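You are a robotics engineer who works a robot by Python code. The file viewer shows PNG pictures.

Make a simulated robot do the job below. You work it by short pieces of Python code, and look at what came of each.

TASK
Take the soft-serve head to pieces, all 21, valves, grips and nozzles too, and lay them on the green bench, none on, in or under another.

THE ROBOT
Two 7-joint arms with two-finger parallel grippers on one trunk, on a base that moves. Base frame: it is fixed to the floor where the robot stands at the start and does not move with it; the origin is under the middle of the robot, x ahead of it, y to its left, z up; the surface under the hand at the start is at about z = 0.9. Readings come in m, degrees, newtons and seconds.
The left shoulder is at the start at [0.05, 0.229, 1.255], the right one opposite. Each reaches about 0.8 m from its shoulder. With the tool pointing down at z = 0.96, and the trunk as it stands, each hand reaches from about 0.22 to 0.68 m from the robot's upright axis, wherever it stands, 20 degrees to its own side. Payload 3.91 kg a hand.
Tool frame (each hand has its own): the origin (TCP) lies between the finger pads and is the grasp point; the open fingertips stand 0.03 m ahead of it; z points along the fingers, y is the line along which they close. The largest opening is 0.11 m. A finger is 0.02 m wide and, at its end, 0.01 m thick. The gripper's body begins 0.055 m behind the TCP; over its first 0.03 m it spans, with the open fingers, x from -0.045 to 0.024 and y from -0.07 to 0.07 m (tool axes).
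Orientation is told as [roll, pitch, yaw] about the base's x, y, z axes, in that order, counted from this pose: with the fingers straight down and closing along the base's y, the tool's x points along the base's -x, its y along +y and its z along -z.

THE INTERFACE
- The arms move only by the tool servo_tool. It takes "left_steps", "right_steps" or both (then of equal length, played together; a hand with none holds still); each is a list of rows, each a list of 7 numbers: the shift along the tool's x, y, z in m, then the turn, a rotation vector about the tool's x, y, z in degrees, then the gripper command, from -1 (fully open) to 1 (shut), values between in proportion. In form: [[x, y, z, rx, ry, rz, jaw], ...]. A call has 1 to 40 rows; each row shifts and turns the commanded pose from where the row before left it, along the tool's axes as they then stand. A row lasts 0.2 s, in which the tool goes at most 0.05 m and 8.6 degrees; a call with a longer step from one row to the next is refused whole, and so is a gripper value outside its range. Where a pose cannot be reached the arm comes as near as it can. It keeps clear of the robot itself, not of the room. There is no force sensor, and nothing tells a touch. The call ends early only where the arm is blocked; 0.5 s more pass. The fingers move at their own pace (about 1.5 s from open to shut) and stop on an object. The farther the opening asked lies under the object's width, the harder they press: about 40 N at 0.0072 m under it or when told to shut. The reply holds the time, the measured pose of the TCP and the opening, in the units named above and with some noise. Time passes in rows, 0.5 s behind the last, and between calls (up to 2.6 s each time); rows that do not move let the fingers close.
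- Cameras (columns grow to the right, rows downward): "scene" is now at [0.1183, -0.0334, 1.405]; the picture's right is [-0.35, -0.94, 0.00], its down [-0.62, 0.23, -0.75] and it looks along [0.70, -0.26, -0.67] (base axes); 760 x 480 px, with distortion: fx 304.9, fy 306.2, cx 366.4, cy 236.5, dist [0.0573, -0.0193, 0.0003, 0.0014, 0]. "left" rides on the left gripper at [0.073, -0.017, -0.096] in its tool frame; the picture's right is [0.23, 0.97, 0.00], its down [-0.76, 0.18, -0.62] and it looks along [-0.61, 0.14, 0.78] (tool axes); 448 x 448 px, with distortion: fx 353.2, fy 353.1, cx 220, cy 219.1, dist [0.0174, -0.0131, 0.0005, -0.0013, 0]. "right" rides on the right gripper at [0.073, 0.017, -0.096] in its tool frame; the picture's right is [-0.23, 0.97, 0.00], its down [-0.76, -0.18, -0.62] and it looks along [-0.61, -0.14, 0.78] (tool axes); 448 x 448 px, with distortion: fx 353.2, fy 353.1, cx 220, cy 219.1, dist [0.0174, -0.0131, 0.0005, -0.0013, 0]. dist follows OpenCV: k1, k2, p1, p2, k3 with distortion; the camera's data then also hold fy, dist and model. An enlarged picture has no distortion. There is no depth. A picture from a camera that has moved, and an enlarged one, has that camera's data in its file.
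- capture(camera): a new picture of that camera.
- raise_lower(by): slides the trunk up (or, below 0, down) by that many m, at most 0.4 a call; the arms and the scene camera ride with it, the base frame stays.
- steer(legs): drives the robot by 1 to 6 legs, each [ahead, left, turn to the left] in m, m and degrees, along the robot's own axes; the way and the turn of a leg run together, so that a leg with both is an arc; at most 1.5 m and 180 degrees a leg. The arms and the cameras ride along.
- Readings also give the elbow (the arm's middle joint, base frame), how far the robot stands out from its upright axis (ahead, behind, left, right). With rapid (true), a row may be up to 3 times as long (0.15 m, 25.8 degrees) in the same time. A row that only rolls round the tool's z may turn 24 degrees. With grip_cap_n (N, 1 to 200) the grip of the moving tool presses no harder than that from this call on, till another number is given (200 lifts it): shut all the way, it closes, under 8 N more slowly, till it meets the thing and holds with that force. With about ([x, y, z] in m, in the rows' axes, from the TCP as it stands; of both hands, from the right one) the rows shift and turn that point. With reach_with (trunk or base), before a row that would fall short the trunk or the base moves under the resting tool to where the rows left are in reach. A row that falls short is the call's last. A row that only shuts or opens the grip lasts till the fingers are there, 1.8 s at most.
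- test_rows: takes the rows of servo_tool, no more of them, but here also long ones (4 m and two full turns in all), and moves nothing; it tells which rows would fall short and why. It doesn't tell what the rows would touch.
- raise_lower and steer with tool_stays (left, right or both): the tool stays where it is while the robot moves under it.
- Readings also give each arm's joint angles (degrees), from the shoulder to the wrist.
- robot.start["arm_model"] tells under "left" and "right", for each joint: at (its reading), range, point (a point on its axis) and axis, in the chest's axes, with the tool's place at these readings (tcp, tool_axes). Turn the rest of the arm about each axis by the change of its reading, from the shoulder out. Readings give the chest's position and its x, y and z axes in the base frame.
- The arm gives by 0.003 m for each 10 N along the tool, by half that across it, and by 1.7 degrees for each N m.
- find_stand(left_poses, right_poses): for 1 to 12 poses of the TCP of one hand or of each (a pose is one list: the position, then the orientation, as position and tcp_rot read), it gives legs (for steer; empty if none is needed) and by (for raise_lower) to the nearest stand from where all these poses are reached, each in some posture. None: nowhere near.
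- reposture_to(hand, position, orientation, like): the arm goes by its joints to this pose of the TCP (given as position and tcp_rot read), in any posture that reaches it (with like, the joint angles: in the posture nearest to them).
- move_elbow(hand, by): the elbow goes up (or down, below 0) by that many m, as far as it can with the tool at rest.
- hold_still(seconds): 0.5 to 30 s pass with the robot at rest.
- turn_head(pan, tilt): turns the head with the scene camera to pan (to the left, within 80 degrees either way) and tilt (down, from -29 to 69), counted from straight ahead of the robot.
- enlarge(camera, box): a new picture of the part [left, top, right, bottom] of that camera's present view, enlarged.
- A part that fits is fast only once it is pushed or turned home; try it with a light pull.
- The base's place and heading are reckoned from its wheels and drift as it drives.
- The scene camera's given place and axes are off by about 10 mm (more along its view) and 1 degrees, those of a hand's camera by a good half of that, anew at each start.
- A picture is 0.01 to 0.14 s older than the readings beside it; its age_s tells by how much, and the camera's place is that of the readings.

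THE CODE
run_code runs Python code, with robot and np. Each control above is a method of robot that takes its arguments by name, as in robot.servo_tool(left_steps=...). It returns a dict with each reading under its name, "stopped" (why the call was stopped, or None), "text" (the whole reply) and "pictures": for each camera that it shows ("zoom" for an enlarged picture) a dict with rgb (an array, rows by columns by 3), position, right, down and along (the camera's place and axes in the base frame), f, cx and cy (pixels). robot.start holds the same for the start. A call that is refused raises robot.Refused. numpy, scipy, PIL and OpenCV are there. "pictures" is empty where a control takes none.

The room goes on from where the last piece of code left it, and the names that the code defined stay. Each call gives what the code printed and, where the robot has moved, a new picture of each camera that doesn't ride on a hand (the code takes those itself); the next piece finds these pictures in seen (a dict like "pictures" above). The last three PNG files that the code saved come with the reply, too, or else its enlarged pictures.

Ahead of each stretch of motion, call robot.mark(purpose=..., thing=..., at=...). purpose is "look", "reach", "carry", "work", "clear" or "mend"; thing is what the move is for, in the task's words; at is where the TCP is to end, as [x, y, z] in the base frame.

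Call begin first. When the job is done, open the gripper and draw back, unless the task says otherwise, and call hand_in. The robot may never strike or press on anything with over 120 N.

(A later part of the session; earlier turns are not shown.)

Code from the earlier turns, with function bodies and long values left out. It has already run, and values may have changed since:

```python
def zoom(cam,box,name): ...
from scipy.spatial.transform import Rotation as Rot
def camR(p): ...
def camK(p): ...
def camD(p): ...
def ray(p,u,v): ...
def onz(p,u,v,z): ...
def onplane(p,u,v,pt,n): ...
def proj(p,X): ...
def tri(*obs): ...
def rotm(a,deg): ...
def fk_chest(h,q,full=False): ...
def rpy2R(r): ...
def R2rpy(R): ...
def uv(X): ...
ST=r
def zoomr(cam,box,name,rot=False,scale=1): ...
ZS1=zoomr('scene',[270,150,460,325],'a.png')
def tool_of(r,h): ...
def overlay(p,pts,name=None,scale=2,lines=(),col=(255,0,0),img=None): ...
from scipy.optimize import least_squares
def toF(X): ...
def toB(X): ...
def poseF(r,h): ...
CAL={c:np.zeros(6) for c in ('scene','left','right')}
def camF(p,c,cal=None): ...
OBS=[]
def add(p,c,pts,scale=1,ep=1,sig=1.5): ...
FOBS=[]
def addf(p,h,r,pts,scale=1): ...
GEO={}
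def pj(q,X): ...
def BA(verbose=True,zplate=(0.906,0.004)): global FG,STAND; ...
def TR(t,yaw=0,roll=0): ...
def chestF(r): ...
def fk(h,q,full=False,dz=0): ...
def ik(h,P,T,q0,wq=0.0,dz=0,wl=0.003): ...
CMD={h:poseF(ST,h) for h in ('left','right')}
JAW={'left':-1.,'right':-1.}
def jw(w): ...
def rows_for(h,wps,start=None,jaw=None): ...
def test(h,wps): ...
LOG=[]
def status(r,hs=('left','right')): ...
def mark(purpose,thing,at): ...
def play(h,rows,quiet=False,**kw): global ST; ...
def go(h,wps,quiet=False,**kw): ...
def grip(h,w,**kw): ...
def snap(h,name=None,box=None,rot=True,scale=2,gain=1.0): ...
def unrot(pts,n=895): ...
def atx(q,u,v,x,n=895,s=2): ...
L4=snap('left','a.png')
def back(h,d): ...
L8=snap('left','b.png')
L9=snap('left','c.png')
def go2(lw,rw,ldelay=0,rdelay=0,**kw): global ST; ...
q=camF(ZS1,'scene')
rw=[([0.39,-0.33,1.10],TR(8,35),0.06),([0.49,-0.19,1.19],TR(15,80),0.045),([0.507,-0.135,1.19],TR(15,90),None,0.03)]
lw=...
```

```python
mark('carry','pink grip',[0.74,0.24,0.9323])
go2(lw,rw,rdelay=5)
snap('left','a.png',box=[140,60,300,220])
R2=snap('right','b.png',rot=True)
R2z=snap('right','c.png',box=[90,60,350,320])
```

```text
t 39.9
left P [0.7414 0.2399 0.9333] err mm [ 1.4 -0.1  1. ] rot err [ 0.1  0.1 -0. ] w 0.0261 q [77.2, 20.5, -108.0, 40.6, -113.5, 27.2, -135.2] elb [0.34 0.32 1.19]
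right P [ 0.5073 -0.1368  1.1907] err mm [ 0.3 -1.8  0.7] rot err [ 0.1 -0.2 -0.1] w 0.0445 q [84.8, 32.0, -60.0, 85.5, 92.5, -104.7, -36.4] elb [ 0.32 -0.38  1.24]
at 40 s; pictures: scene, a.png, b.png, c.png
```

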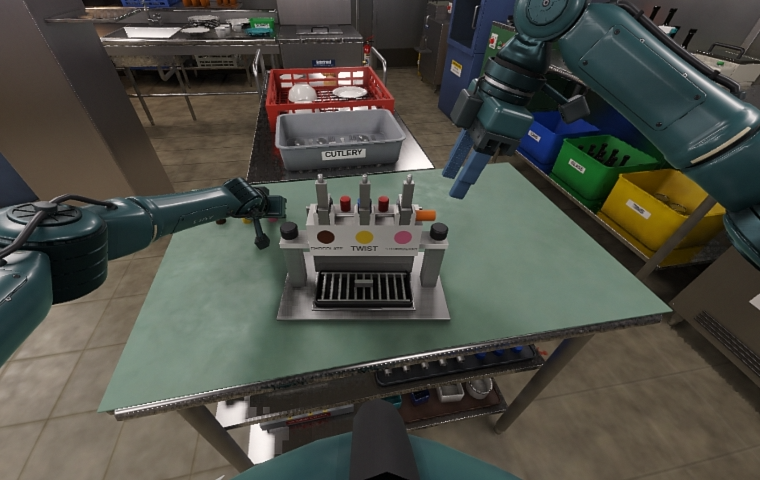

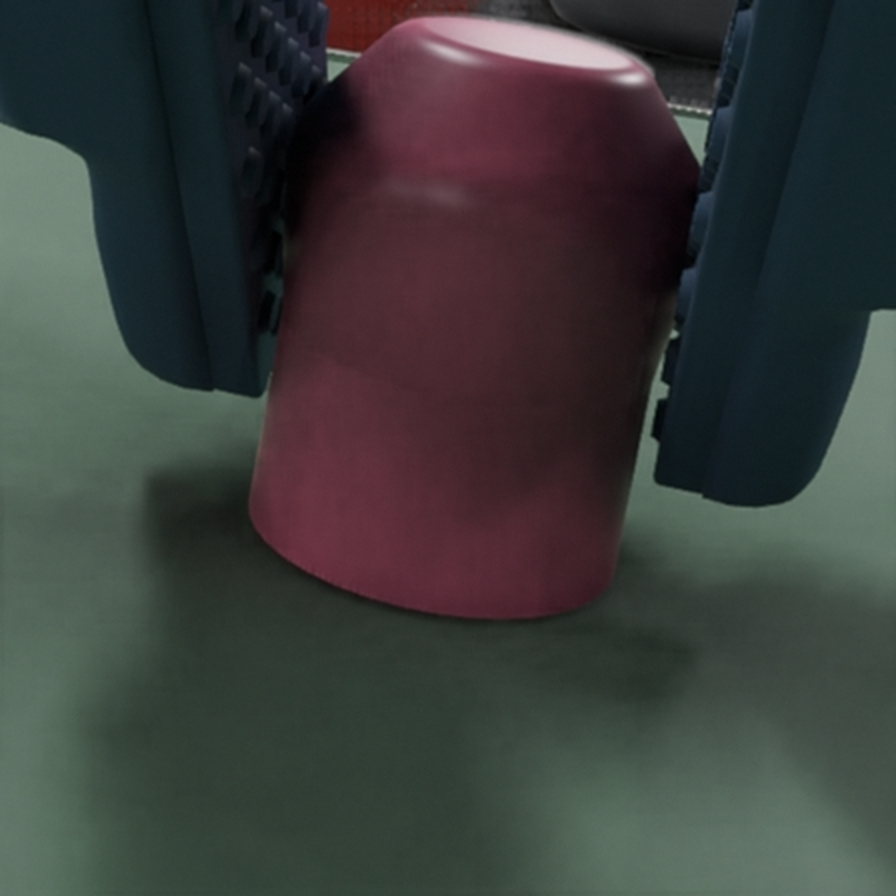

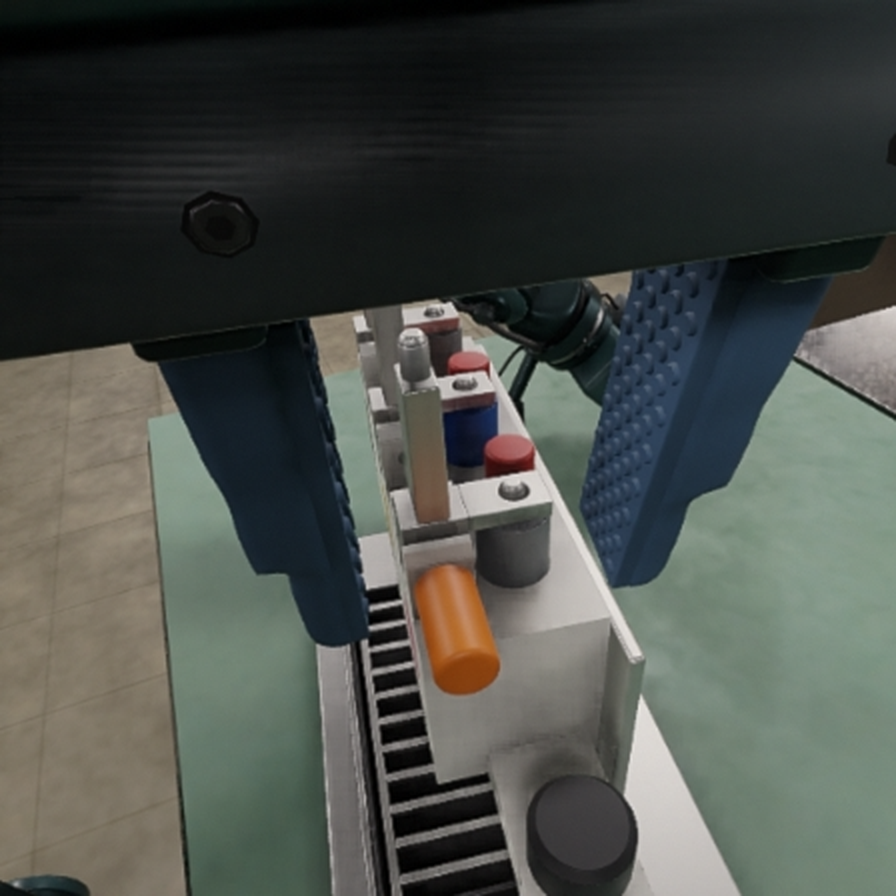

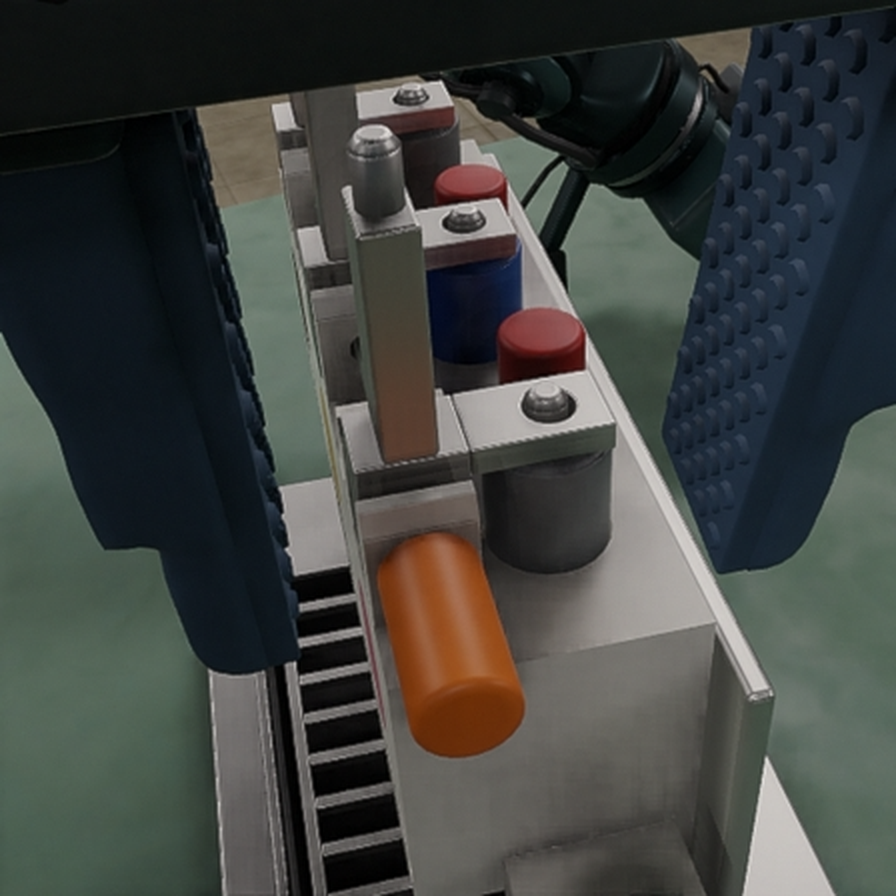

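```python
add(R2,'right',unrot(dict(nut_R=(582,825),plug_R=(509,448),plug_L=(468,360),stud_R=(413,335),stem_R=(513,486),stem_M=(465,381),stem_L=(433,310),headB_R=(438,783),pin_X=(467,671),plateF_L=(318,540))),scale=2,sig=0.8)
OBS.pop()
addf(R2,'right',ST,unrot({(1,1):(368,638),(1,-1):(614,587),(-1,-1):(580,513)}),2)
add(L4,'left',unrot(dict(stud_L=(416,785))),scale=2,sig=0.8)
add(L9,'left',unrot(dict(stud_L=(113,743),stud_M=(420,816))),scale=2,sig=0.8)
add(L8,'left',unrot(dict(stud_M=(126,519),plug_R=(301,766),stem_M=(170,706),grip_R=(472,469))),scale=2,sig=0.8)
ZS2=zoomr('scene',[300,165,450,260],'a.png')
add(ZS1,'scene',dict(pin_X=(574,176)),sig=2)
GEO.update(stud=np.array([0.505,0.065,1.184]),stem=np.array([0.53,0.065,1.13]),pin=np.array([0.505,-0.115,1.11]))
def BA(verbose=True):
    global STAND,FG,POFF
    names=sorted({o['n'].rsplit('_',1)[0] for o in OBS}); cams=['scene','left','right']
    pics={id(o['p']):(o['p'],o['c']) for o in OBS+FOBS}
    key=lambda p:tuple(np.round(p['position'],3))
    keys=sorted({key(o['p']) for o in OBS if o['c']!='scene'});n0=26+3*len(names)
    x0=np.concatenate([np.concatenate([CAL[c] for c in cams]),[0,0],[0,0,0],[0.01,0.002,0.03]]+[GEO.get(n,[0.52,0.08,1.05]) for n in names]+[np.zeros(3*len(keys))])
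    def pt(x,n):
        b,s=n.rsplit('_',1);g=x[26+3*names.index(b):][:3];v={'L':1,'M':0,'R':-1,'X':1}[s]*g[1]
        if s=='X': return g
        c,sn=np.cos(x[19]),np.sin(x[19]);return np.array([0.52+c*(g[0]-0.52)-sn*v,x[18]+sn*(g[0]-0.52)+c*v,g[2]])
    for o in OBS: o['k']=keys.index(key(o['p'])) if o['c']!='scene' else None
    def f(x,det=False):
        qs={k:camF(p,c,x[6*cams.index(c):][:6]) for k,(p,c) in pics.items()};res=[]
        for o in OBS:
            X=pt(x,o['n'])
            if o['ep']==0: X=X+np.array([x[20]-x[22]*X[1],x[21]+x[22]*X[0],0])
            if o['k'] is not None: X=X-x[n0+3*o['k']:][:3]
            res+=list((pj(qs[id(o['p'])],X)-o['uv'])/o['sig'])
        for o in FOBS:
            X=o['P']+o['T']@np.array([o['sx']*x[23],o['sy']*(o['w']/2+x[24]),x[25]])
            res+=list((pj(qs[id(o['p'])],X)-o['uv'])/(o['p']['f']/400))
        if det: return np.array(res).reshape(-1,2)
        for i,c in enumerate(cams):
            s=1 if c=='scene' else 0.55
            res+=list(x[6*i:6*i+3]/(0.007*s))+list(x[6*i+3:6*i+6]/(np.radians(0.7)*s))
        res+=[x[20]/0.003,x[21]/0.003,x[22]/0.005,(x[23]-0.01)/0.001,(x[24]-0.001)/0.002,(x[25]-0.03)/0.003]
        res+=[(x[26+3*names.index('plateF')+2]-0.907)/0.002]+[(x[26+3*names.index(n)+2]-0.901)/0.001 for n in names if n.startswith('bench')]
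        res+=list((x[26:n0]-x0[26:n0])/1.0)+list(x[n0:]/0.001)
        return np.array(res)
    s=least_squares(f,x0,loss='soft_l1',f_scale=2,x_scale=0.01,max_nfev=30);x=s.x
    for i,c in enumerate(cams): CAL[c]=x[6*i:6*i+6].copy()
    for i,n in enumerate(names): GEO[n]=x[26+3*i:29+3*i].copy()
    STAND=x[18:20].copy();FG=x[23:26].copy();POFF=dict(zip(keys,x[n0:].reshape(-1,3)))
    sd=np.sqrt(np.diag(np.linalg.pinv(s.jac.T@s.jac)))
    if verbose:
        for c in cams: print(c,CAL[c][:3]*1000,np.degrees(CAL[c][3:]))
        print('stand y,yaw',x[18],np.degrees(x[19]),'sd',sd[18],'drift',x[20:23],'finger',FG)
        for i,n in enumerate(names): print(n,GEO[n],'sd',sd[26+3*i:29+3*i])
        d=f(x,True);print('rms',np.sqrt((d**2).mean()),'max pose off',np.abs(x[n0:]).max())
        for o,e in zip(OBS+FOBS,d):
            if np.abs(e).max()>2: print('big',o['c'],o.get('n','finger'),o.get('ep'),e)
BA()
```

```text
scene [ -3.8643   0.6538 -10.042 ] [-0.0495  0.3673 -0.5008]
left [5.0982 3.8172 3.7287] [ 0.263  -1.0111 -0.1262]
right [5.8498 0.847  5.7886] [-0.4359  0.217  -0.6165]
stand y,yaw 0.00037554768868278 -0.1140303357871427 sd 0.0005065723368123799 drift [ 0.0006 -0.0012  0.0039] finger [0.0095 0.0011 0.029 ]
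benchFL [0.3    0.3977 0.901 ] sd [0.0018 0.0017 0.001 ]
benchRL [0.8887 0.5053 0.9007] sd [0.0041 0.0027 0.001 ]
disc [0.4973 0.0649 1.0695] sd [0.002  0.0006 0.0021]
earT [0.516  0.1512 1.0374] sd [0.0027 0.0012 0.0028]
grip [0.5075 0.0653 1.2032] sd [0.001  0.0003 0.001 ]
headB [0.4962 0.0946 1.0271] sd [0.0011 0.0006 0.0015]
headT [0.4984 0.0945 1.0946] sd [0.0024 0.0007 0.0023]
nut [0.5317 0.1345 1.0616] sd [0.0011 0.0005 0.0014]
pin [ 0.5054 -0.1131  1.1103] sd [0.0009 0.001  0.0015]
plateF [0.4452 0.164  0.908 ] sd [0.0016 0.0007 0.0018]
plug [0.5395 0.0324 1.1178] sd [0.001  0.0003 0.0011]
rim [0.4612 0.0992 0.9164] sd [0.0016 0.0005 0.002 ]
stem [0.5318 0.0655 1.1286] sd [0.001  0.0009 0.0011]
stud [0.5055 0.0658 1.1818] sd [0.0009 0.0005 0.001 ]
rms 0.7702917824458393 max pose off 0.06421689631405762
big scene headB_R 0 [-3.0898  1.0926]
big left nut_L 0 [0.252  2.1099]
big left finger None [-2.5374  0.1293]
big left finger None [ 2.1903 -1.0467]
big left finger None [ 3.4363 -0.5605]
big left finger None [-0.2316  2.39  ]
big right finger None [-0.0333  2.4028]
at 40 s; pictures: a.png
```

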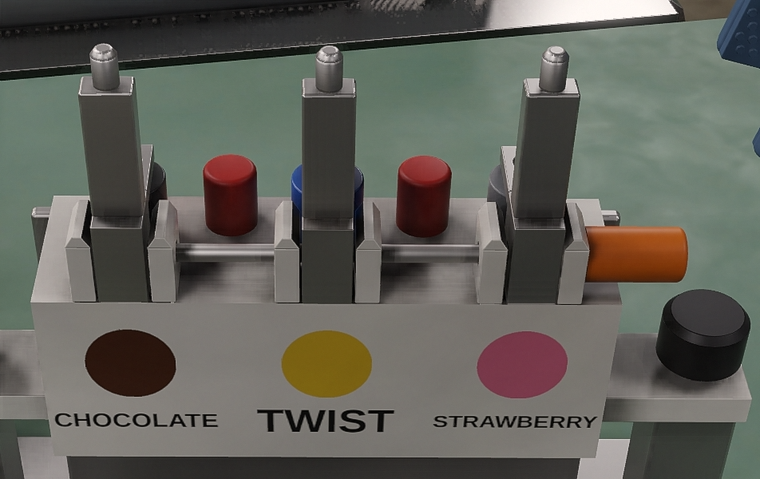

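```python
for o in OBS:
    if o['p'] is L9: o['n']={'stud_L':'stud_M','stud_M':'stud_R'}[o['n']]
add(ZS2,'scene',dict(stud_L=(103,49),stud_M=(329,50),stud_R=(557,51),plug_L=(230,167),plug_R=(425,168),nut_R=(707,312),headT_L=(31,303),headT_R=(624,304),disc_L=(130,363),disc_M=(327,364),disc_R=(522,365)),sig=2)
BA()
def at(p,c,u,v,ax,val,n=895,s=2):
    q=camF(p,c);k=tuple(np.round(p['position'],3))
    if k in POFF: q['position']=q['position']+POFF[k]
    e=np.eye(3)[ax]
    if n is not None: u,v=n-u,n-v
    return onplane(q,(u+.5)/s-.5,(v+.5)/s-.5,e*val,e)
for nm,px,ax,val in [('headTR rear',(714,624),1,-0.0945),('plate top end',(760,692),1,-0.105),('hub top front',(355,470),1,-0.0735),('hub top rear',(471,450),1,-0.0735),('arm top end',(616,420),1,-0.0735),('arm bot end',(615,447),1,-0.0735),
  ('lever top f',(357,236),1,-0.073),('lever top r',(421,226),1,-0.073),('lever bot f',(385,462),1,-0.073),('lever bot r',(438,454),1,-0.073),('valve l',(484,520),1,-0.0655),('valve r',(612,500),1,-0.0655),('pin l',(408,722),1,-0.113),('pin r',(525,705),1,-0.113),('cheek top f',(359,500),1,-0.0815),('cheek top r',(474,481),1,-0.0815)]:
    print(nm,at(R2z,'right',*px,ax,val))
```

```text
scene [ -4.9743   1.9717 -10.1116] [ 0.0408  0.4264 -0.4934]
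left [4.9881 3.5076 4.1121] [ 0.2455 -0.978  -0.1349]
right [5.7098 0.6932 6.073 ] [-0.4094  0.2713 -0.6122]
stand y,yaw 0.0009169166026561937 -0.08184432397118067 sd 0.00046477582531973476 drift [ 0.0005 -0.0012  0.0036] finger [0.0095 0.0011 0.0293]
benchFL [0.2998 0.3978 0.901 ] sd [0.0018 0.0017 0.001 ]
benchRL [0.8884 0.5053 0.9007] sd [0.0041 0.0027 0.001 ]
disc [0.4975 0.065  1.0685] sd [0.002  0.0005 0.002 ]
earT [0.5159 0.1513 1.0369] sd [0.0027 0.0012 0.0028]
grip [0.5072 0.0653 1.203 ] sd [0.001  0.0003 0.001 ]
headB [0.496  0.0946 1.0267] sd [0.0011 0.0006 0.0015]
headT [0.4985 0.095  1.0937] sd [0.0024 0.0007 0.0022]
nut [0.5317 0.1345 1.0615] sd [0.0011 0.0005 0.0013]
pin [ 0.5054 -0.1124  1.1099] sd [0.0009 0.001  0.0016]
plateF [0.445  0.164  0.9077] sd [0.0015 0.0007 0.0017]
plug [0.5394 0.0323 1.1177] sd [0.001  0.0002 0.0011]
rim [0.4612 0.0993 0.9159] sd [0.0016 0.0005 0.0019]
stem [0.5318 0.0655 1.1285] sd [0.001  0.0009 0.0011]
stud [0.5055 0.0653 1.1818] sd [0.0009 0.0004 0.001 ]
rms 0.7599718916899599 max pose off 0.0009439546128924858
big scene headB_R 0 [-3.1285  1.0476]
big left nut_L 0 [0.2727 2.2059]
big left finger None [-2.4146  0.2109]
big left finger None [ 2.3094 -0.9856]
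big left finger None [ 3.5182 -0.506 ]
big left finger None [-0.1917  2.41  ]
big right finger None [-0.019   2.3549]
headTR rear [ 0.5524 -0.0945  1.0969]
plate top end [ 0.557  -0.105   1.0902]
hub top front [ 0.496  -0.0735  1.1277]
hub top rear [ 0.5155 -0.0735  1.1275]
arm top end [ 0.5408 -0.0735  1.1283]
arm bot end [ 0.5408 -0.0735  1.1223]
lever top f [ 0.5005 -0.073   1.1714]
lever top r [ 0.5099 -0.073   1.1714]
lever bot f [ 0.5011 -0.073   1.1278]
lever bot r [ 0.51   -0.073   1.1274]
valve l [ 0.5189 -0.0655  1.1028]
valve r [ 0.5436 -0.0655  1.1018]
pin l [ 0.4964 -0.113   1.1127]
pin r [ 0.514  -0.113   1.1109]
cheek top f [ 0.4955 -0.0815  1.1284]
cheek top r [ 0.5142 -0.0815  1.1279]
at 40 s; pictures: none, as the robot has not moved
```

```python
def simpath(h,wps,q0=None,start=None,wq=0.01,every=False):
    q=np.array(ST[h+'_joint angles'] if q0 is None else q0,float);P,T=start or CMD[h]
    for w in wps:
        rows,(P2,T2),_=rows_for(h,[w],start=(P,T),jaw=0);worst=0
        for r_ in rows:
            P=P+T@np.array(r_[:3]);T=T@Rot.from_rotvec(np.radians(r_[3:6])).as_matrix();q,e,a=ik(h,P,T,q,wq);worst=max(worst,e)
        print(np.round(P,3),np.round(q),'err',round(worst,4),'elb',np.round(fk(h,q,True)[2][3],2),'wr',np.round(fk(h,q,True)[2][5],2))
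    return q
TH_=TR(68,-90,180)
lw=[(back('left',0.05),None,None,0.025),([0.62,0.25,1.10],TR(50,-40,75)),([0.505,0.17,1.20],TH_,0.035)]
lw2=[([0.505,0.092,1.168],None),([0.505,0.092,1.22],None),([0.56,0.28,1.12],TR(25,-90,180)),([0.61,0.38,0.94],TR(-22,-90,180))]
simpath('left',lw+lw2);test('left',lw+lw2);
simpath('right',[([0.505,-0.107,1.134],None),([0.505,-0.30,1.134],None),([0.53,-0.49,1.0],TR(15,0)),([0.53,-0.49,0.93],TR(15,0))]);
```

```text
[0.705 0.24  0.968] [  81.   31. -106.   63. -128.   35. -121.] err 0.0 elb [0.32 0.37 1.21] wr [0.57 0.24 1.1 ]
[0.62 0.25 1.1 ] [ 119.   45. -147.   87. -164.  -13. -164.] err 0.0084 elb [0.26 0.44 1.35] wr [0.5  0.35 1.2 ]
[0.505 0.17  1.2  ] [ 170.  -23. -147.  144. -164.   56. -172.] err 0.1881 elb [0.12 0.1  1.53] wr [0.23 0.09 1.25]
[0.505 0.092 1.168] [ 163.  -23. -147.  139. -164.   56. -172.] err 0.1551 elb [0.15 0.1  1.52] wr [0.25 0.07 1.24]
[0.505 0.092 1.22 ] [ 169.  -23. -147.  138. -164.   54. -172.] err 0.121 elb [0.12 0.1  1.53] wr [0.25 0.07 1.26]
[0.56 0.28 1.12] [ 170.  -23. -147.  144. -164.   28. -172.] err 0.2958 elb [0.12 0.1  1.53] wr [0.23 0.09 1.25]
[0.61 0.38 0.94] [ 170.  -23. -147.  144. -164.    1. -172.] err 0.4457 elb [0.12 0.1  1.53] wr [0.23 0.09 1.25]
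Traceback (most recent call last):
  File "code25", line 13, in <module>
    simpath('left',lw+lw2);test('left',lw+lw2);
                           ~~~~^^^^^^^^^^^^^^^
  File "code10", line 21, in test
    rows,_,_=rows_for(h,wps);r=robot.test_rows(**{h+'_steps':rows});print(len(rows),r['text']);return r
                               ~~~~~~~~~~~~~~~^^^^^^^^^^^^^^^^^^^^^
Refused: the rows must be a list of 1 to 40 entries
at 40 s; pictures: none, as the robot has not moved
```

```python
def test(h,wps):
    rows,_,_=rows_for(h,wps)
    if len(rows)>40:
        rows,_,_=rows_for(h,[(w[0],w[1],w[2] if len(w)>2 else None,0.5,60) for w in wps])
    r=robot.test_rows(**{h+'_steps':rows});print(len(rows),r['text']);return r
qa,_,_=ik('left',back('left',0.05),CMD['left'][1],np.array(ST['left_joint angles']),0.02)
qb,e,_=ik('left',np.array([0.505,0.17,1.20]),TH_,np.array([76,45,-70,91,-53,60,-55.]),0.02);print(qa,qb,e)
for s in np.linspace(0,1,7):
    P,T=fk('left',qa+(qb-qa)*s);print(P,T[:,2],T[:,0],np.degrees(Rot.from_matrix(T.T@TH_).magnitude()))
lw=[(back('left',0.05),None,None,0.025)]+[(*fk('left',qa+(qb-qa)*s),None) for s in (0.25,0.5,0.75)]+[([0.505,0.17,1.20],TH_,0.035)]
simpath('left',lw+lw2);test('left',lw+lw2);
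simpath('right',[([0.505,-0.107,1.134],None),([0.505,-0.30,1.134],None),([0.53,-0.49,1.0],TR(15,0)),([0.53,-0.49,0.93],TR(15,0))]);
```

```text
[  81.7234   31.3215 -106.7891   62.8736 -127.9403   35.1209 -120.1289] [ 72.3365  55.1961 -62.1137  87.709  -40.6667  68.777  -65.8204] 5.546316627394597e-06
[0.7047 0.24   0.9677] [ 0.707  -0.0001 -0.7072] [-0.7072  0.     -0.707 ] 134.05149207754155
[0.677  0.2326 0.97  ] [ 0.5911 -0.0972 -0.8007] [-0.7526 -0.4235 -0.5042] 108.3194191468672
[0.6474 0.2168 0.9859] [ 0.4699 -0.2555 -0.8449] [-0.6854 -0.7088 -0.1668] 83.66889799054177
[0.6167 0.1973 1.0182] [ 0.3519 -0.4493 -0.8212] [-0.5415 -0.8133  0.213 ] 60.33514305019156
[0.584  0.1798 1.067 ] [ 0.2384 -0.6458 -0.7254] [-0.361  -0.7523  0.5511] 38.51609747061272
[0.5475 0.1696 1.1293] [ 0.124  -0.8131 -0.5688] [-0.1747 -0.5821  0.7941] 18.36964896127585
[0.505 0.17  1.2  ] [ 0.     -0.9272 -0.3746] [ 0.     -0.3746  0.9272] 0.0028685573883551543
[0.705 0.24  0.968] [  81.   31. -106.   63. -128.   35. -121.] err 0.0 elb [0.32 0.37 1.21] wr [0.57 0.24 1.1 ]
[0.662 0.225 0.976] [  77.   37.  -92.   69. -108.   45. -107.] err 0.0 elb [0.31 0.4  1.2 ] wr [0.56 0.26 1.13]
[0.617 0.197 1.018] [ 75.  43. -80.  75. -87.  54. -93.] err 0.0 elb [0.29 0.43 1.2 ] wr [0.55 0.28 1.17]
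[0.566 0.174 1.097] [ 73.  49. -71.  82. -64.  61. -79.] err 0.0 elb [0.26 0.45 1.2 ] wr [0.53 0.31 1.22]
[0.505 0.17  1.2  ] [ 73.  55. -63.  88. -40.  68. -66.] err 0.0 elb [0.24 0.47 1.21] wr [0.5  0.35 1.27]
[0.505 0.092 1.168] [ 72.  48. -67.  91. -46.  58. -63.] err 0.0 elb [0.27 0.45 1.2 ] wr [0.5  0.27 1.24]
[0.505 0.092 1.22 ] [ 77.  48. -66.  91. -45.  60. -57.] err 0.0 elb [0.27 0.44 1.22] wr [0.5  0.27 1.29]
[0.56 0.28 1.12] [ 91.  49. -86.  69. -68.  86. -69.] err 0.0 elb [0.27 0.45 1.27] wr [0.56 0.36 1.29]
[0.61 0.38 0.94] [  81.   29. -105.   44. -103.   78.  -69.] err 0.0 elb [0.33 0.36 1.21] wr [0.61 0.31 1.12]
39 every row is in reach
[ 0.505 -0.107  1.134] [ 86.  33. -74.  88.  95. -92. -35.] err 0.0 elb [ 0.32 -0.38  1.25] wr [ 0.51 -0.16  1.32]
[ 0.505 -0.3    1.134] [ 93.  56. -84.  85. 104. -91. -60.] err 0.0 elb [ 0.24 -0.48  1.27] wr [ 0.51 -0.35  1.32]
[ 0.53 -0.49  1.  ] [ 74.  66. -82.  74.  84. -68.   7.] err 0.0 elb [ 0.18 -0.51  1.22] wr [ 0.48 -0.49  1.18]
[ 0.53 -0.49  0.93] [ 66.  63. -81.  69.  83. -60.   6.] err 0.0 elb [ 0.19 -0.5   1.2 ] wr [ 0.48 -0.49  1.11]
at 40 s; pictures: scene
```

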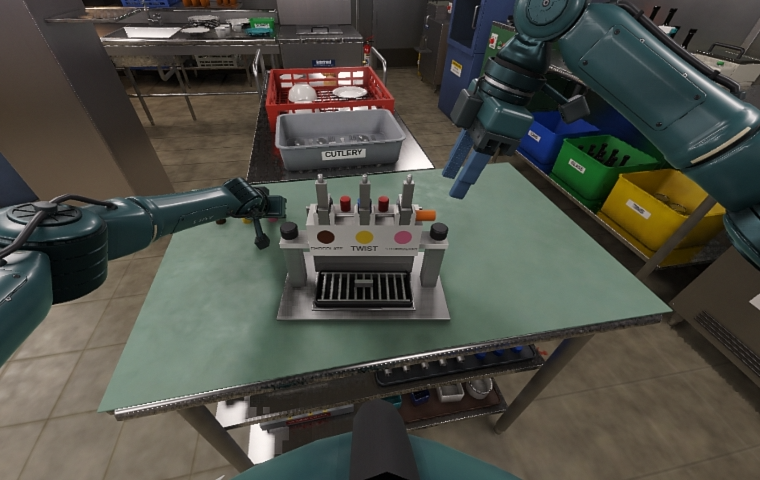

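```python
mark('clear','pink grip',back('left',0.05))
grip('left',0.046,quiet=True)
go('left',[(back('left',0.05),None,None,0.025)],quiet=True)
Ts=[fk('left',qa+(qb-qa)*s)[1] for s in (0.25,0.5,0.75)]
lw=[([0.665,0.26,1.03],Ts[0]),([0.615,0.27,1.09],Ts[1]),([0.56,0.24,1.155],Ts[2]),([0.505,0.16,1.195],TH_,0.035)]
mark('reach','pivot pin',[0.505,-0.107,1.134])
go2(lw,[([0.505,-0.114,1.16],None,0.04,0.02),([0.505,-0.107,1.134],None,None,0.01)],rdelay=10)
L10=snap('left','a.png',rot=False)
R3=snap('right','b.png')
```

```text
t 46.0
left P [0.5073 0.1591 1.1964] err mm [ 2.3 -0.9  1.4] rot err [-0.   0.2  0.1] w 0.0352 q [84.0, 56.4, -79.6, 88.1, -31.6, 63.1, -71.3] elb [0.24 0.47 1.24]
right P [ 0.5049 -0.1072  1.1344] err mm [-0.1 -0.2  0.4] rot err [ 0.1 -0.2 -0.1] w 0.0405 q [79.8, 30.4, -64.1, 88.2, 88.9, -97.7, -34.3] elb [ 0.32 -0.37  1.22]
at 46 s; pictures: scene, a.png, b.png
```

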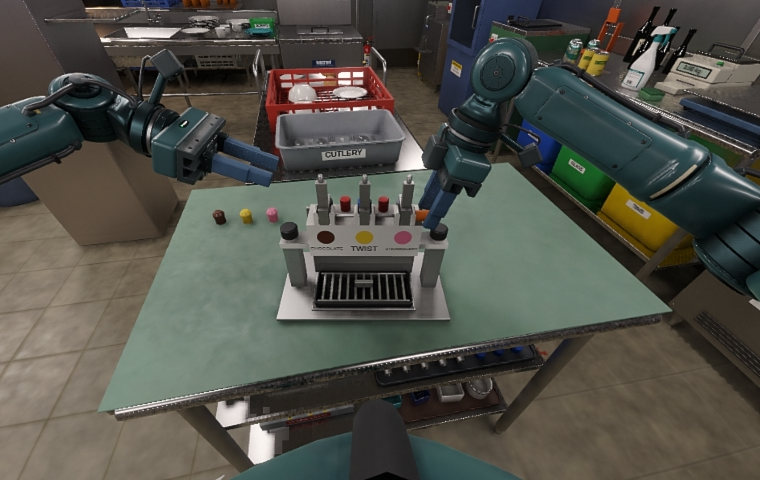

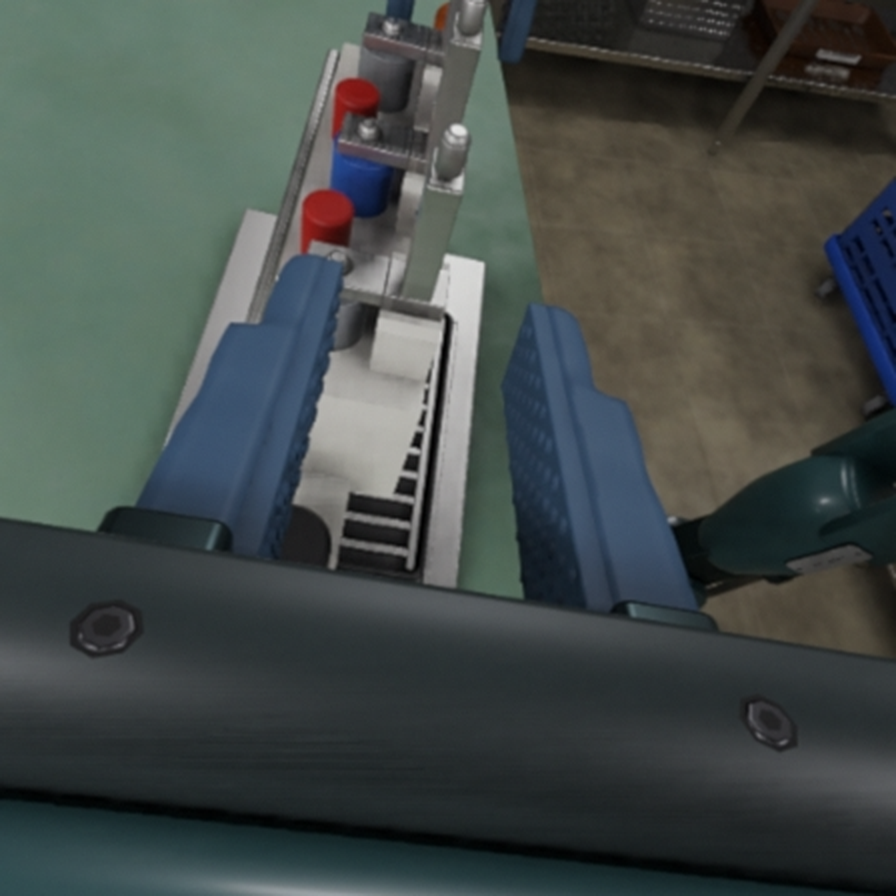

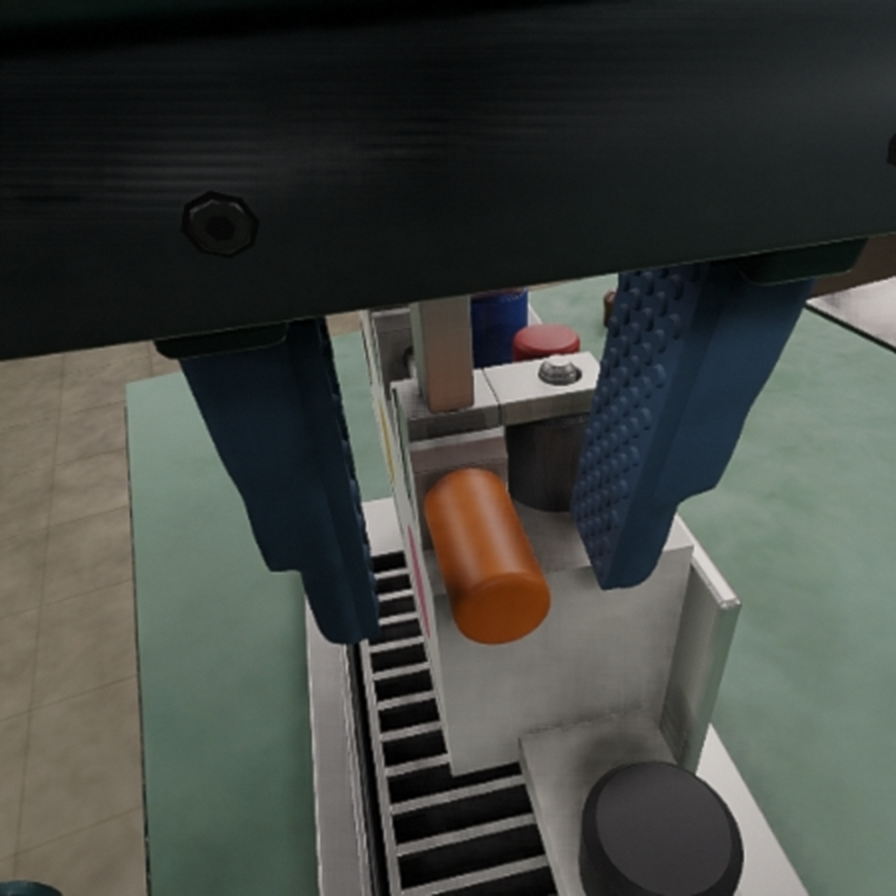

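```python
grip('right',0)
mark('work','pivot pin',[0.505,-0.295,1.134])
go('right',[([0.505,-0.117,1.134],None,None,0.004)])
R4=snap('right','b.png')
```

```text
t 46.8 right P [ 0.505  -0.1073  1.1342] err mm [ 0.  -0.3  0.2] rot err [ 0.1 -0.3 -0.2] w 0.0165 q [79.8, 30.4, -64.1, 88.2, 88.8, -97.7, -34.3] elb [ 0.32 -0.37  1.22]
t 47.8 right P [ 0.5057 -0.1167  1.1345] err mm [0.7 0.3 0.5] rot err [ 0.1 -0.3 -0.2] w 0.0165 q [79.5, 31.9, -63.7, 88.6, 89.1, -98.0, -35.3] elb [ 0.31 -0.38  1.21]
at 48 s; pictures: scene, b.png
```

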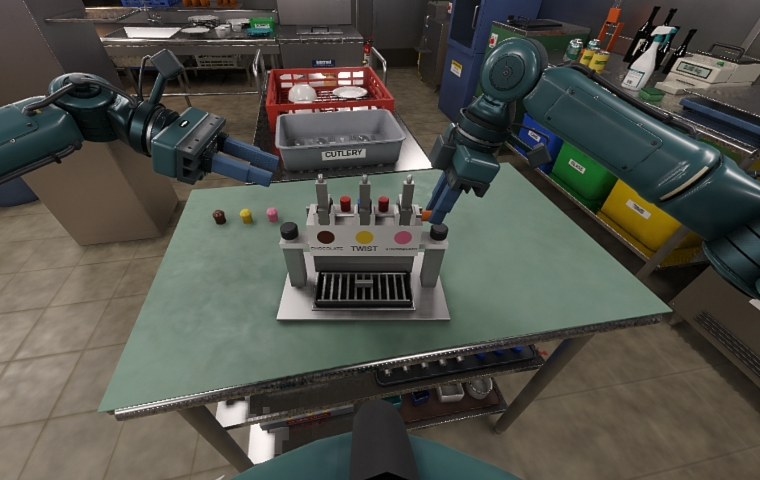

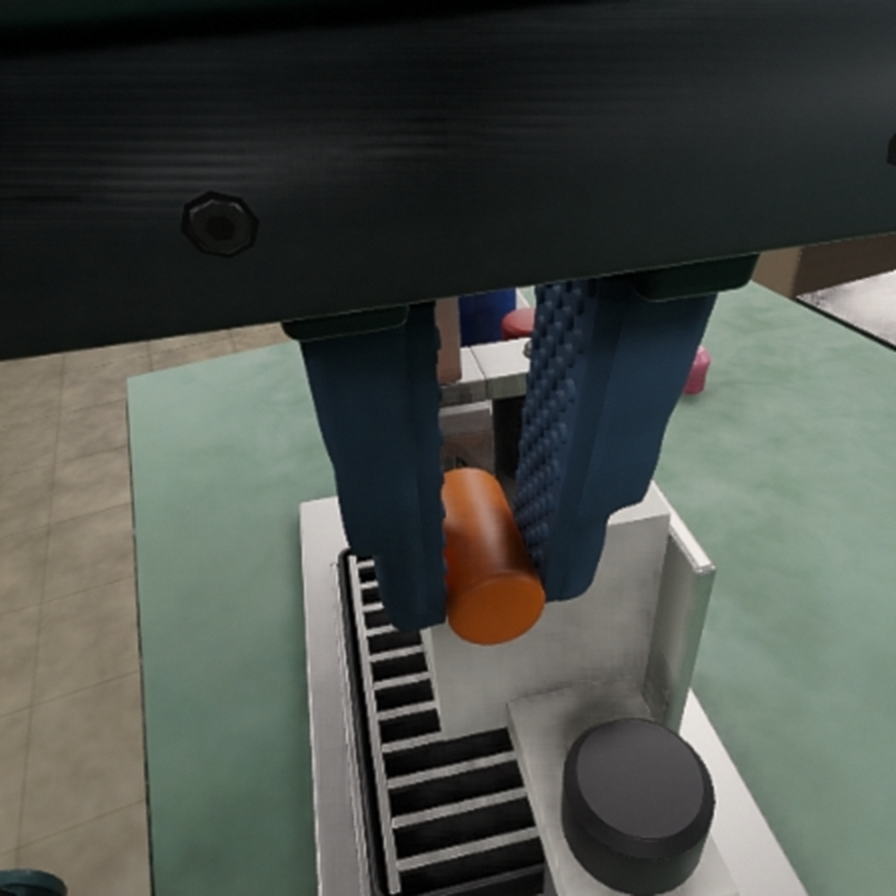

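```python
go('right',[([0.505,-0.297,1.134],None,None,0.015)])
R5=snap('right','b.png')
zoomr('scene',[300,160,560,300],'a.png');
```

```text
t 50.6 right P [ 0.5045 -0.2996  1.1329] err mm [-0.5 -2.6 -1.1] rot err [-0.1 -0.   0. ] w 0.0165 q [77.4, 52.7, -59.6, 85.2, 93.6, -101.7, -58.0] elb [ 0.24 -0.47  1.22]
at 51 s; pictures: scene, b.png, a.png
```

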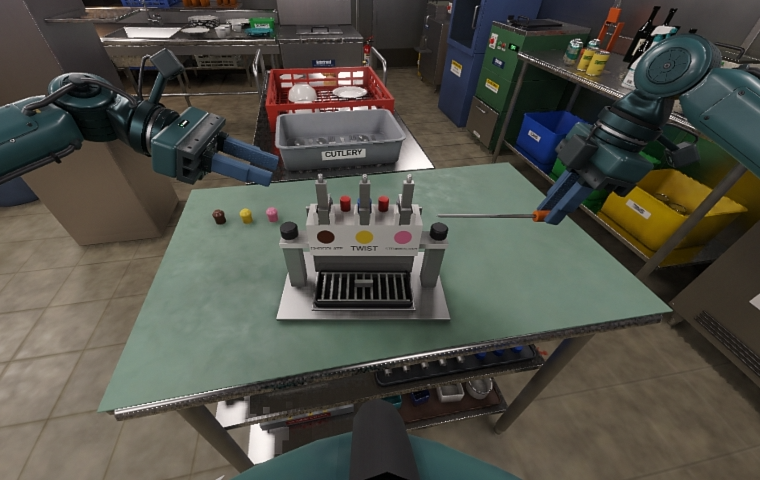

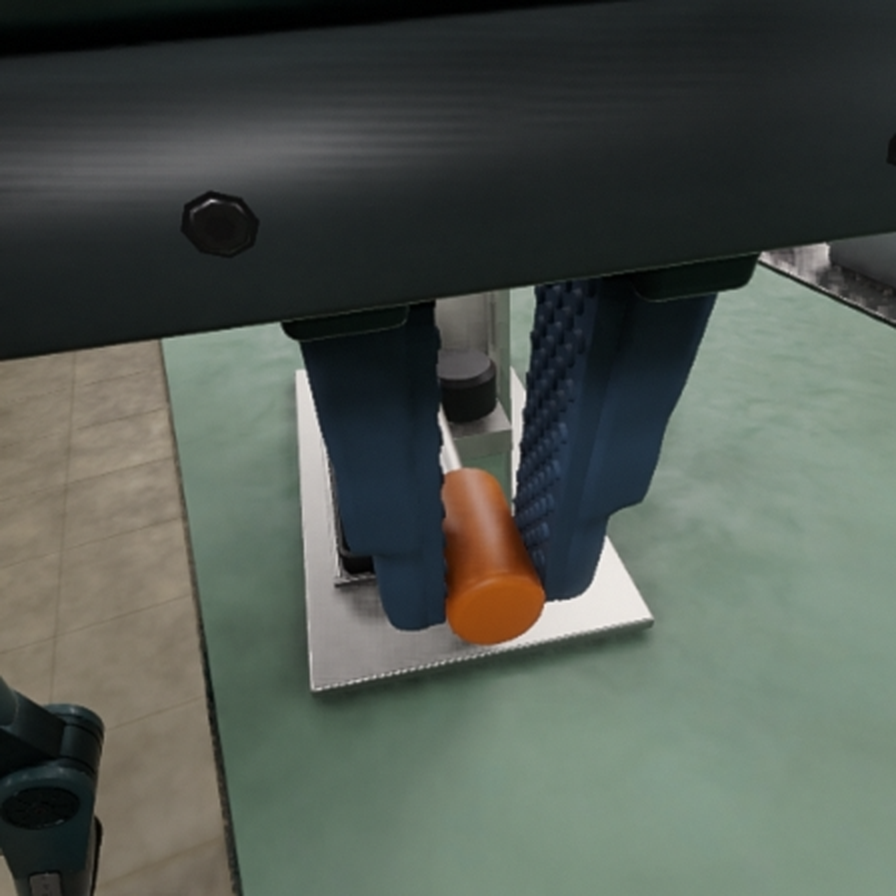

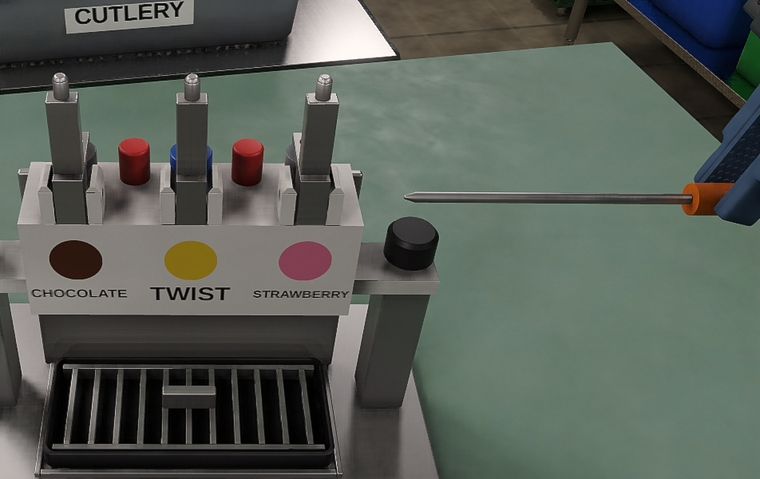

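```python
print(at(R5,'right',654,622,2,0.9075),at(R5,'right',312,689,2,0.9075))
mark('carry','pivot pin',[0.605,-0.485,0.9335])
wp=[([0.54,-0.41,1.10],TR(15,48)),([0.60,-0.48,0.99],TR(13.5,3)),([0.605,-0.485,0.947],TR(13.5,0),None,0.02),([0.605,-0.485,0.9335],None,None,0.005)]
test('right',wp)
go('right',wp)
snap('right','b.png');
```

```text
[ 0.6245 -0.1623  0.9075] [ 0.445  -0.1595  0.9075]
18 every row is in reach
t 54.5 right P [ 0.6044 -0.4853  0.9362] err mm [-0.6 -0.3  2.7] rot err [ 0.1 -0.2  0. ] w 0.0165 q [65.7, 42.6, -62.1, 38.3, 72.6, -69.3, -8.4] elb [ 0.27 -0.43  1.16]
at 54 s; pictures: scene, b.png
```

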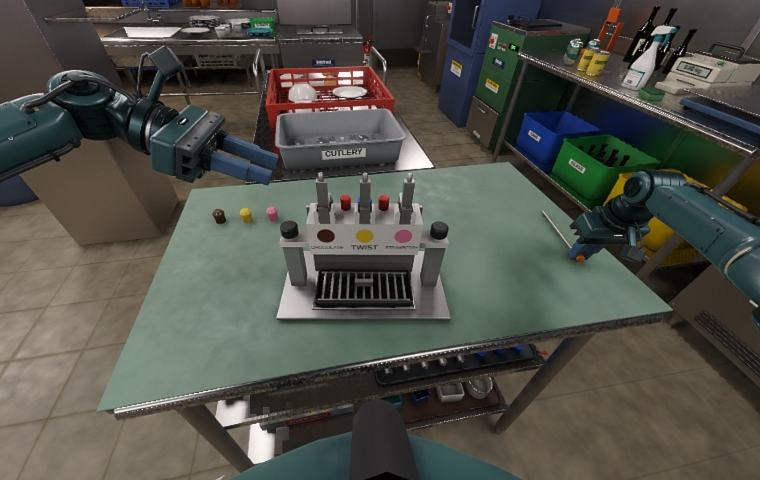

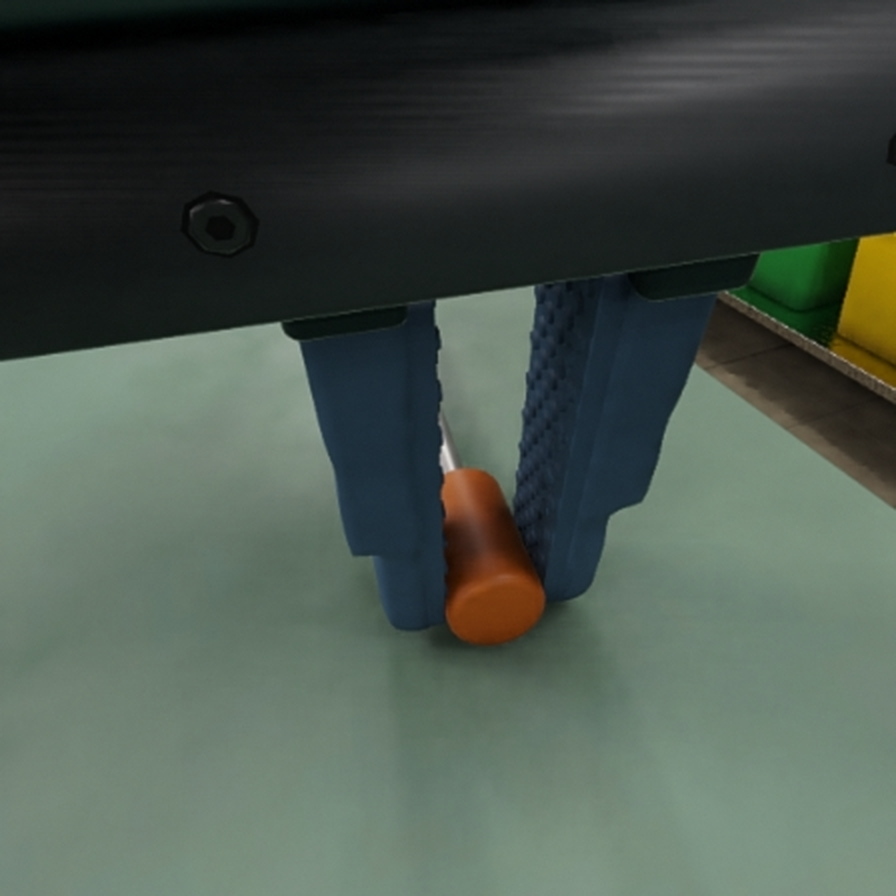

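```python
p=snap('right','b.png',box=[150,90,260,200],gain=1.3)
print(toF(p['position'])-CMD['right'][1]@np.array([0.073,0.017,-0.096]))
zoomr('scene',[500,190,630,272],'a.png');
```

```text
[ 0.605  -0.4858  0.9362]
at 54 s; pictures: b.png, a.png
```

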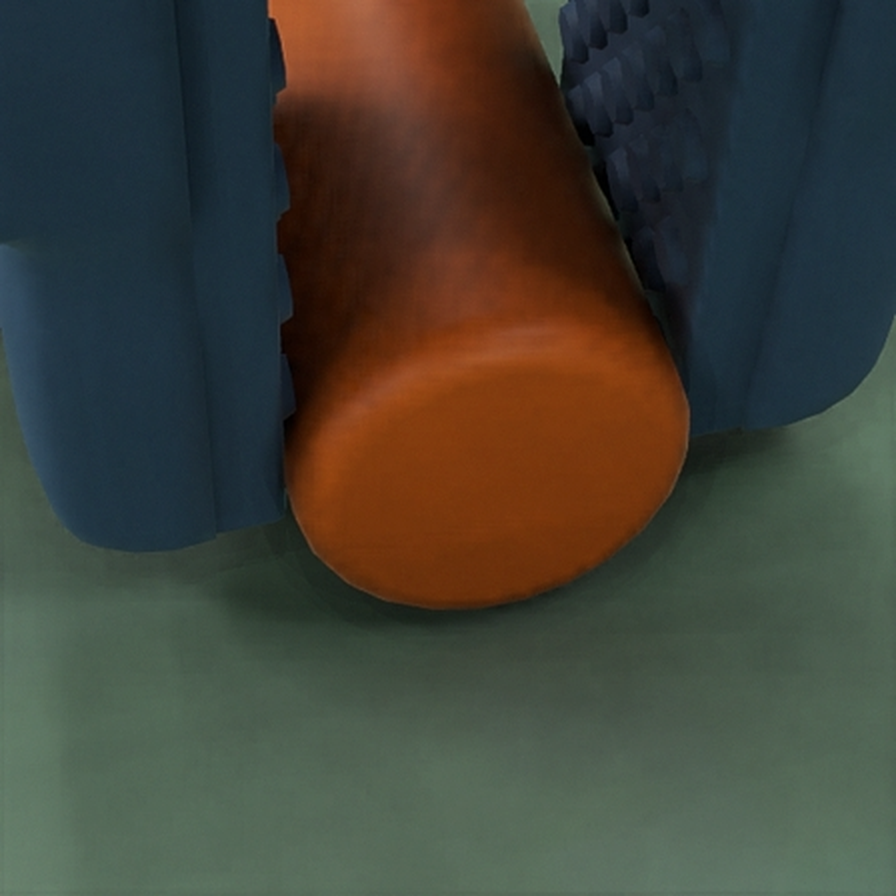

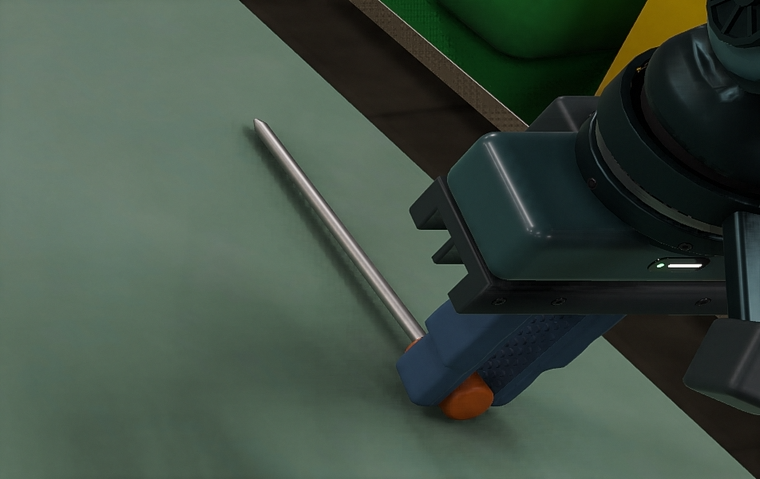

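```python
print(at(L10,'left',457,131,2,1.1818,n=None),at(L10,'left',457,131,1,0.0662,n=None),at(L10,'left',327,204,2,1.1177,n=None))
mark('clear','pivot pin',[0.58,-0.47,1.0])
play('right',[[0,0,0,0,0,0,jw(0.014)],[0,0,0,0,0,0,jw(0.032)]])
go('right',[([0.597,-0.485,0.97],None,None,0.02),([0.57,-0.47,1.02],None)],quiet=True)
mark('reach','chocolate handle',[0.5055,0.09,1.159])
go('left',[([0.5055,0.118,1.17],None,0.03,0.025),([0.5055,0.090,1.159],None,None,0.012)])
L11=snap('left','a.png',rot=False)
```

```text
[0.5057 0.068  1.1818] [0.5055 0.0662 1.1805] [0.54   0.0353 1.1177]
t 55.2 right P [ 0.6046 -0.4859  0.9336] err mm [-0.4 -0.9  0.1] rot err [-0.   0.2  0.1] w 0.0325 q [65.6, 42.4, -62.2, 38.1, 72.6, -69.4, -8.5] elb [ 0.27 -0.43  1.17]
t 58.0 left P [0.5056 0.09   1.1601] err mm [ 0.1 -0.   1.1] rot err [0.1 0.1 0. ] w 0.0298 q [81.6, 49.5, -82.3, 91.3, -35.0, 52.4, -69.7] elb [0.27 0.45 1.23]
at 58 s; pictures: scene, a.png
```

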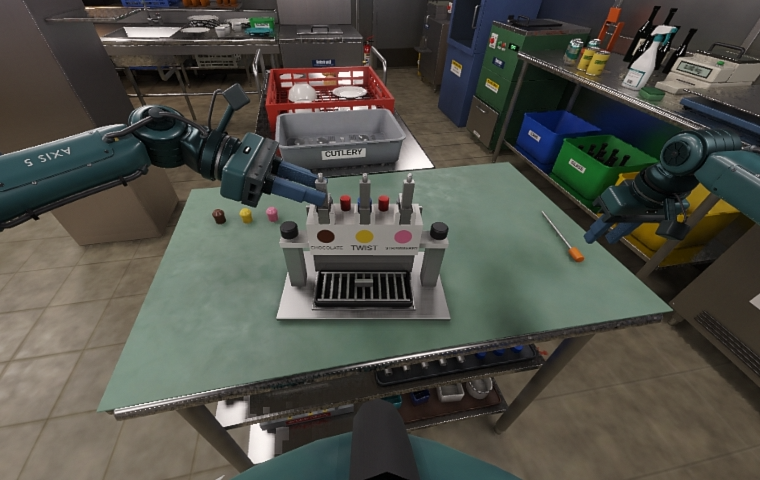

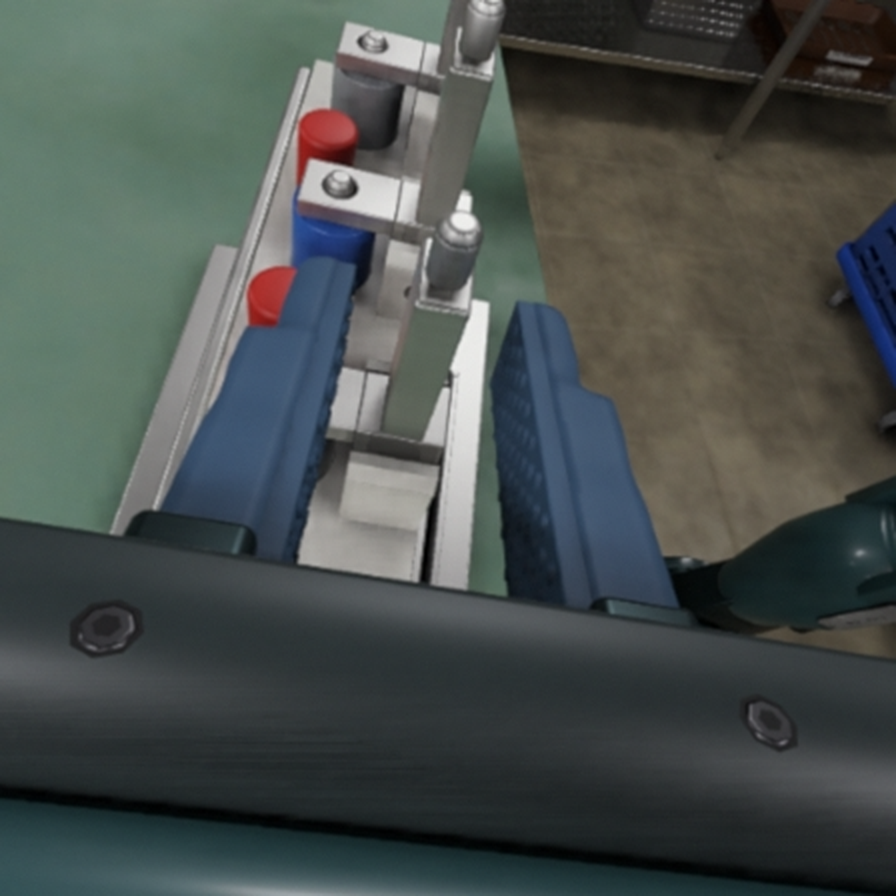

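```python
print(at(L11,'left',460,221,2,1.1818,n=None),at(L11,'left',340,178,2,1.1285,n=None),at(L11,'left',373,37,2,1.1285,n=None))
grip('left',0)
mark('work','chocolate handle',[0.5055,0.09,1.21])
go('left',[([0.5055,0.090,1.169],None,None,0.005)])
go('left',[([0.5055,0.090,1.21],None,None,0.014)])
L12=snap('left','a.png',rot=False)
zoomr('scene',[270,140,430,250],'b.png');
```

```text
[0.5071 0.0673 1.1818] [0.5324 0.0043 1.1285] [ 0.533  -0.0582  1.1285]
t 58.7 left P [0.5055 0.0901 1.1601] err mm [0.  0.1 1.1] rot err [0.1 0.1 0. ] w 0.0092 q [81.6, 49.5, -82.3, 91.3, -35.0, 52.5, -69.7] elb [0.27 0.45 1.23]
t 59.6 left P [0.506  0.0885 1.1697] err mm [ 0.5 -1.5  0.7] rot err [ 0.2  0.2 -0.1] w 0.009 q [82.7, 49.5, -82.0, 91.4, -35.1, 52.9, -68.4] elb [0.27 0.45 1.23]
t 60.5 left P [0.5046 0.0901 1.2136] err mm [-0.9  0.1  3.6] rot err [0.2 0.1 0.1] w 0.009 q [88.4, 49.6, -82.4, 91.3, -33.9, 54.9, -64.1] elb [0.27 0.45 1.25]
at 61 s; pictures: scene, a.png, b.png
```

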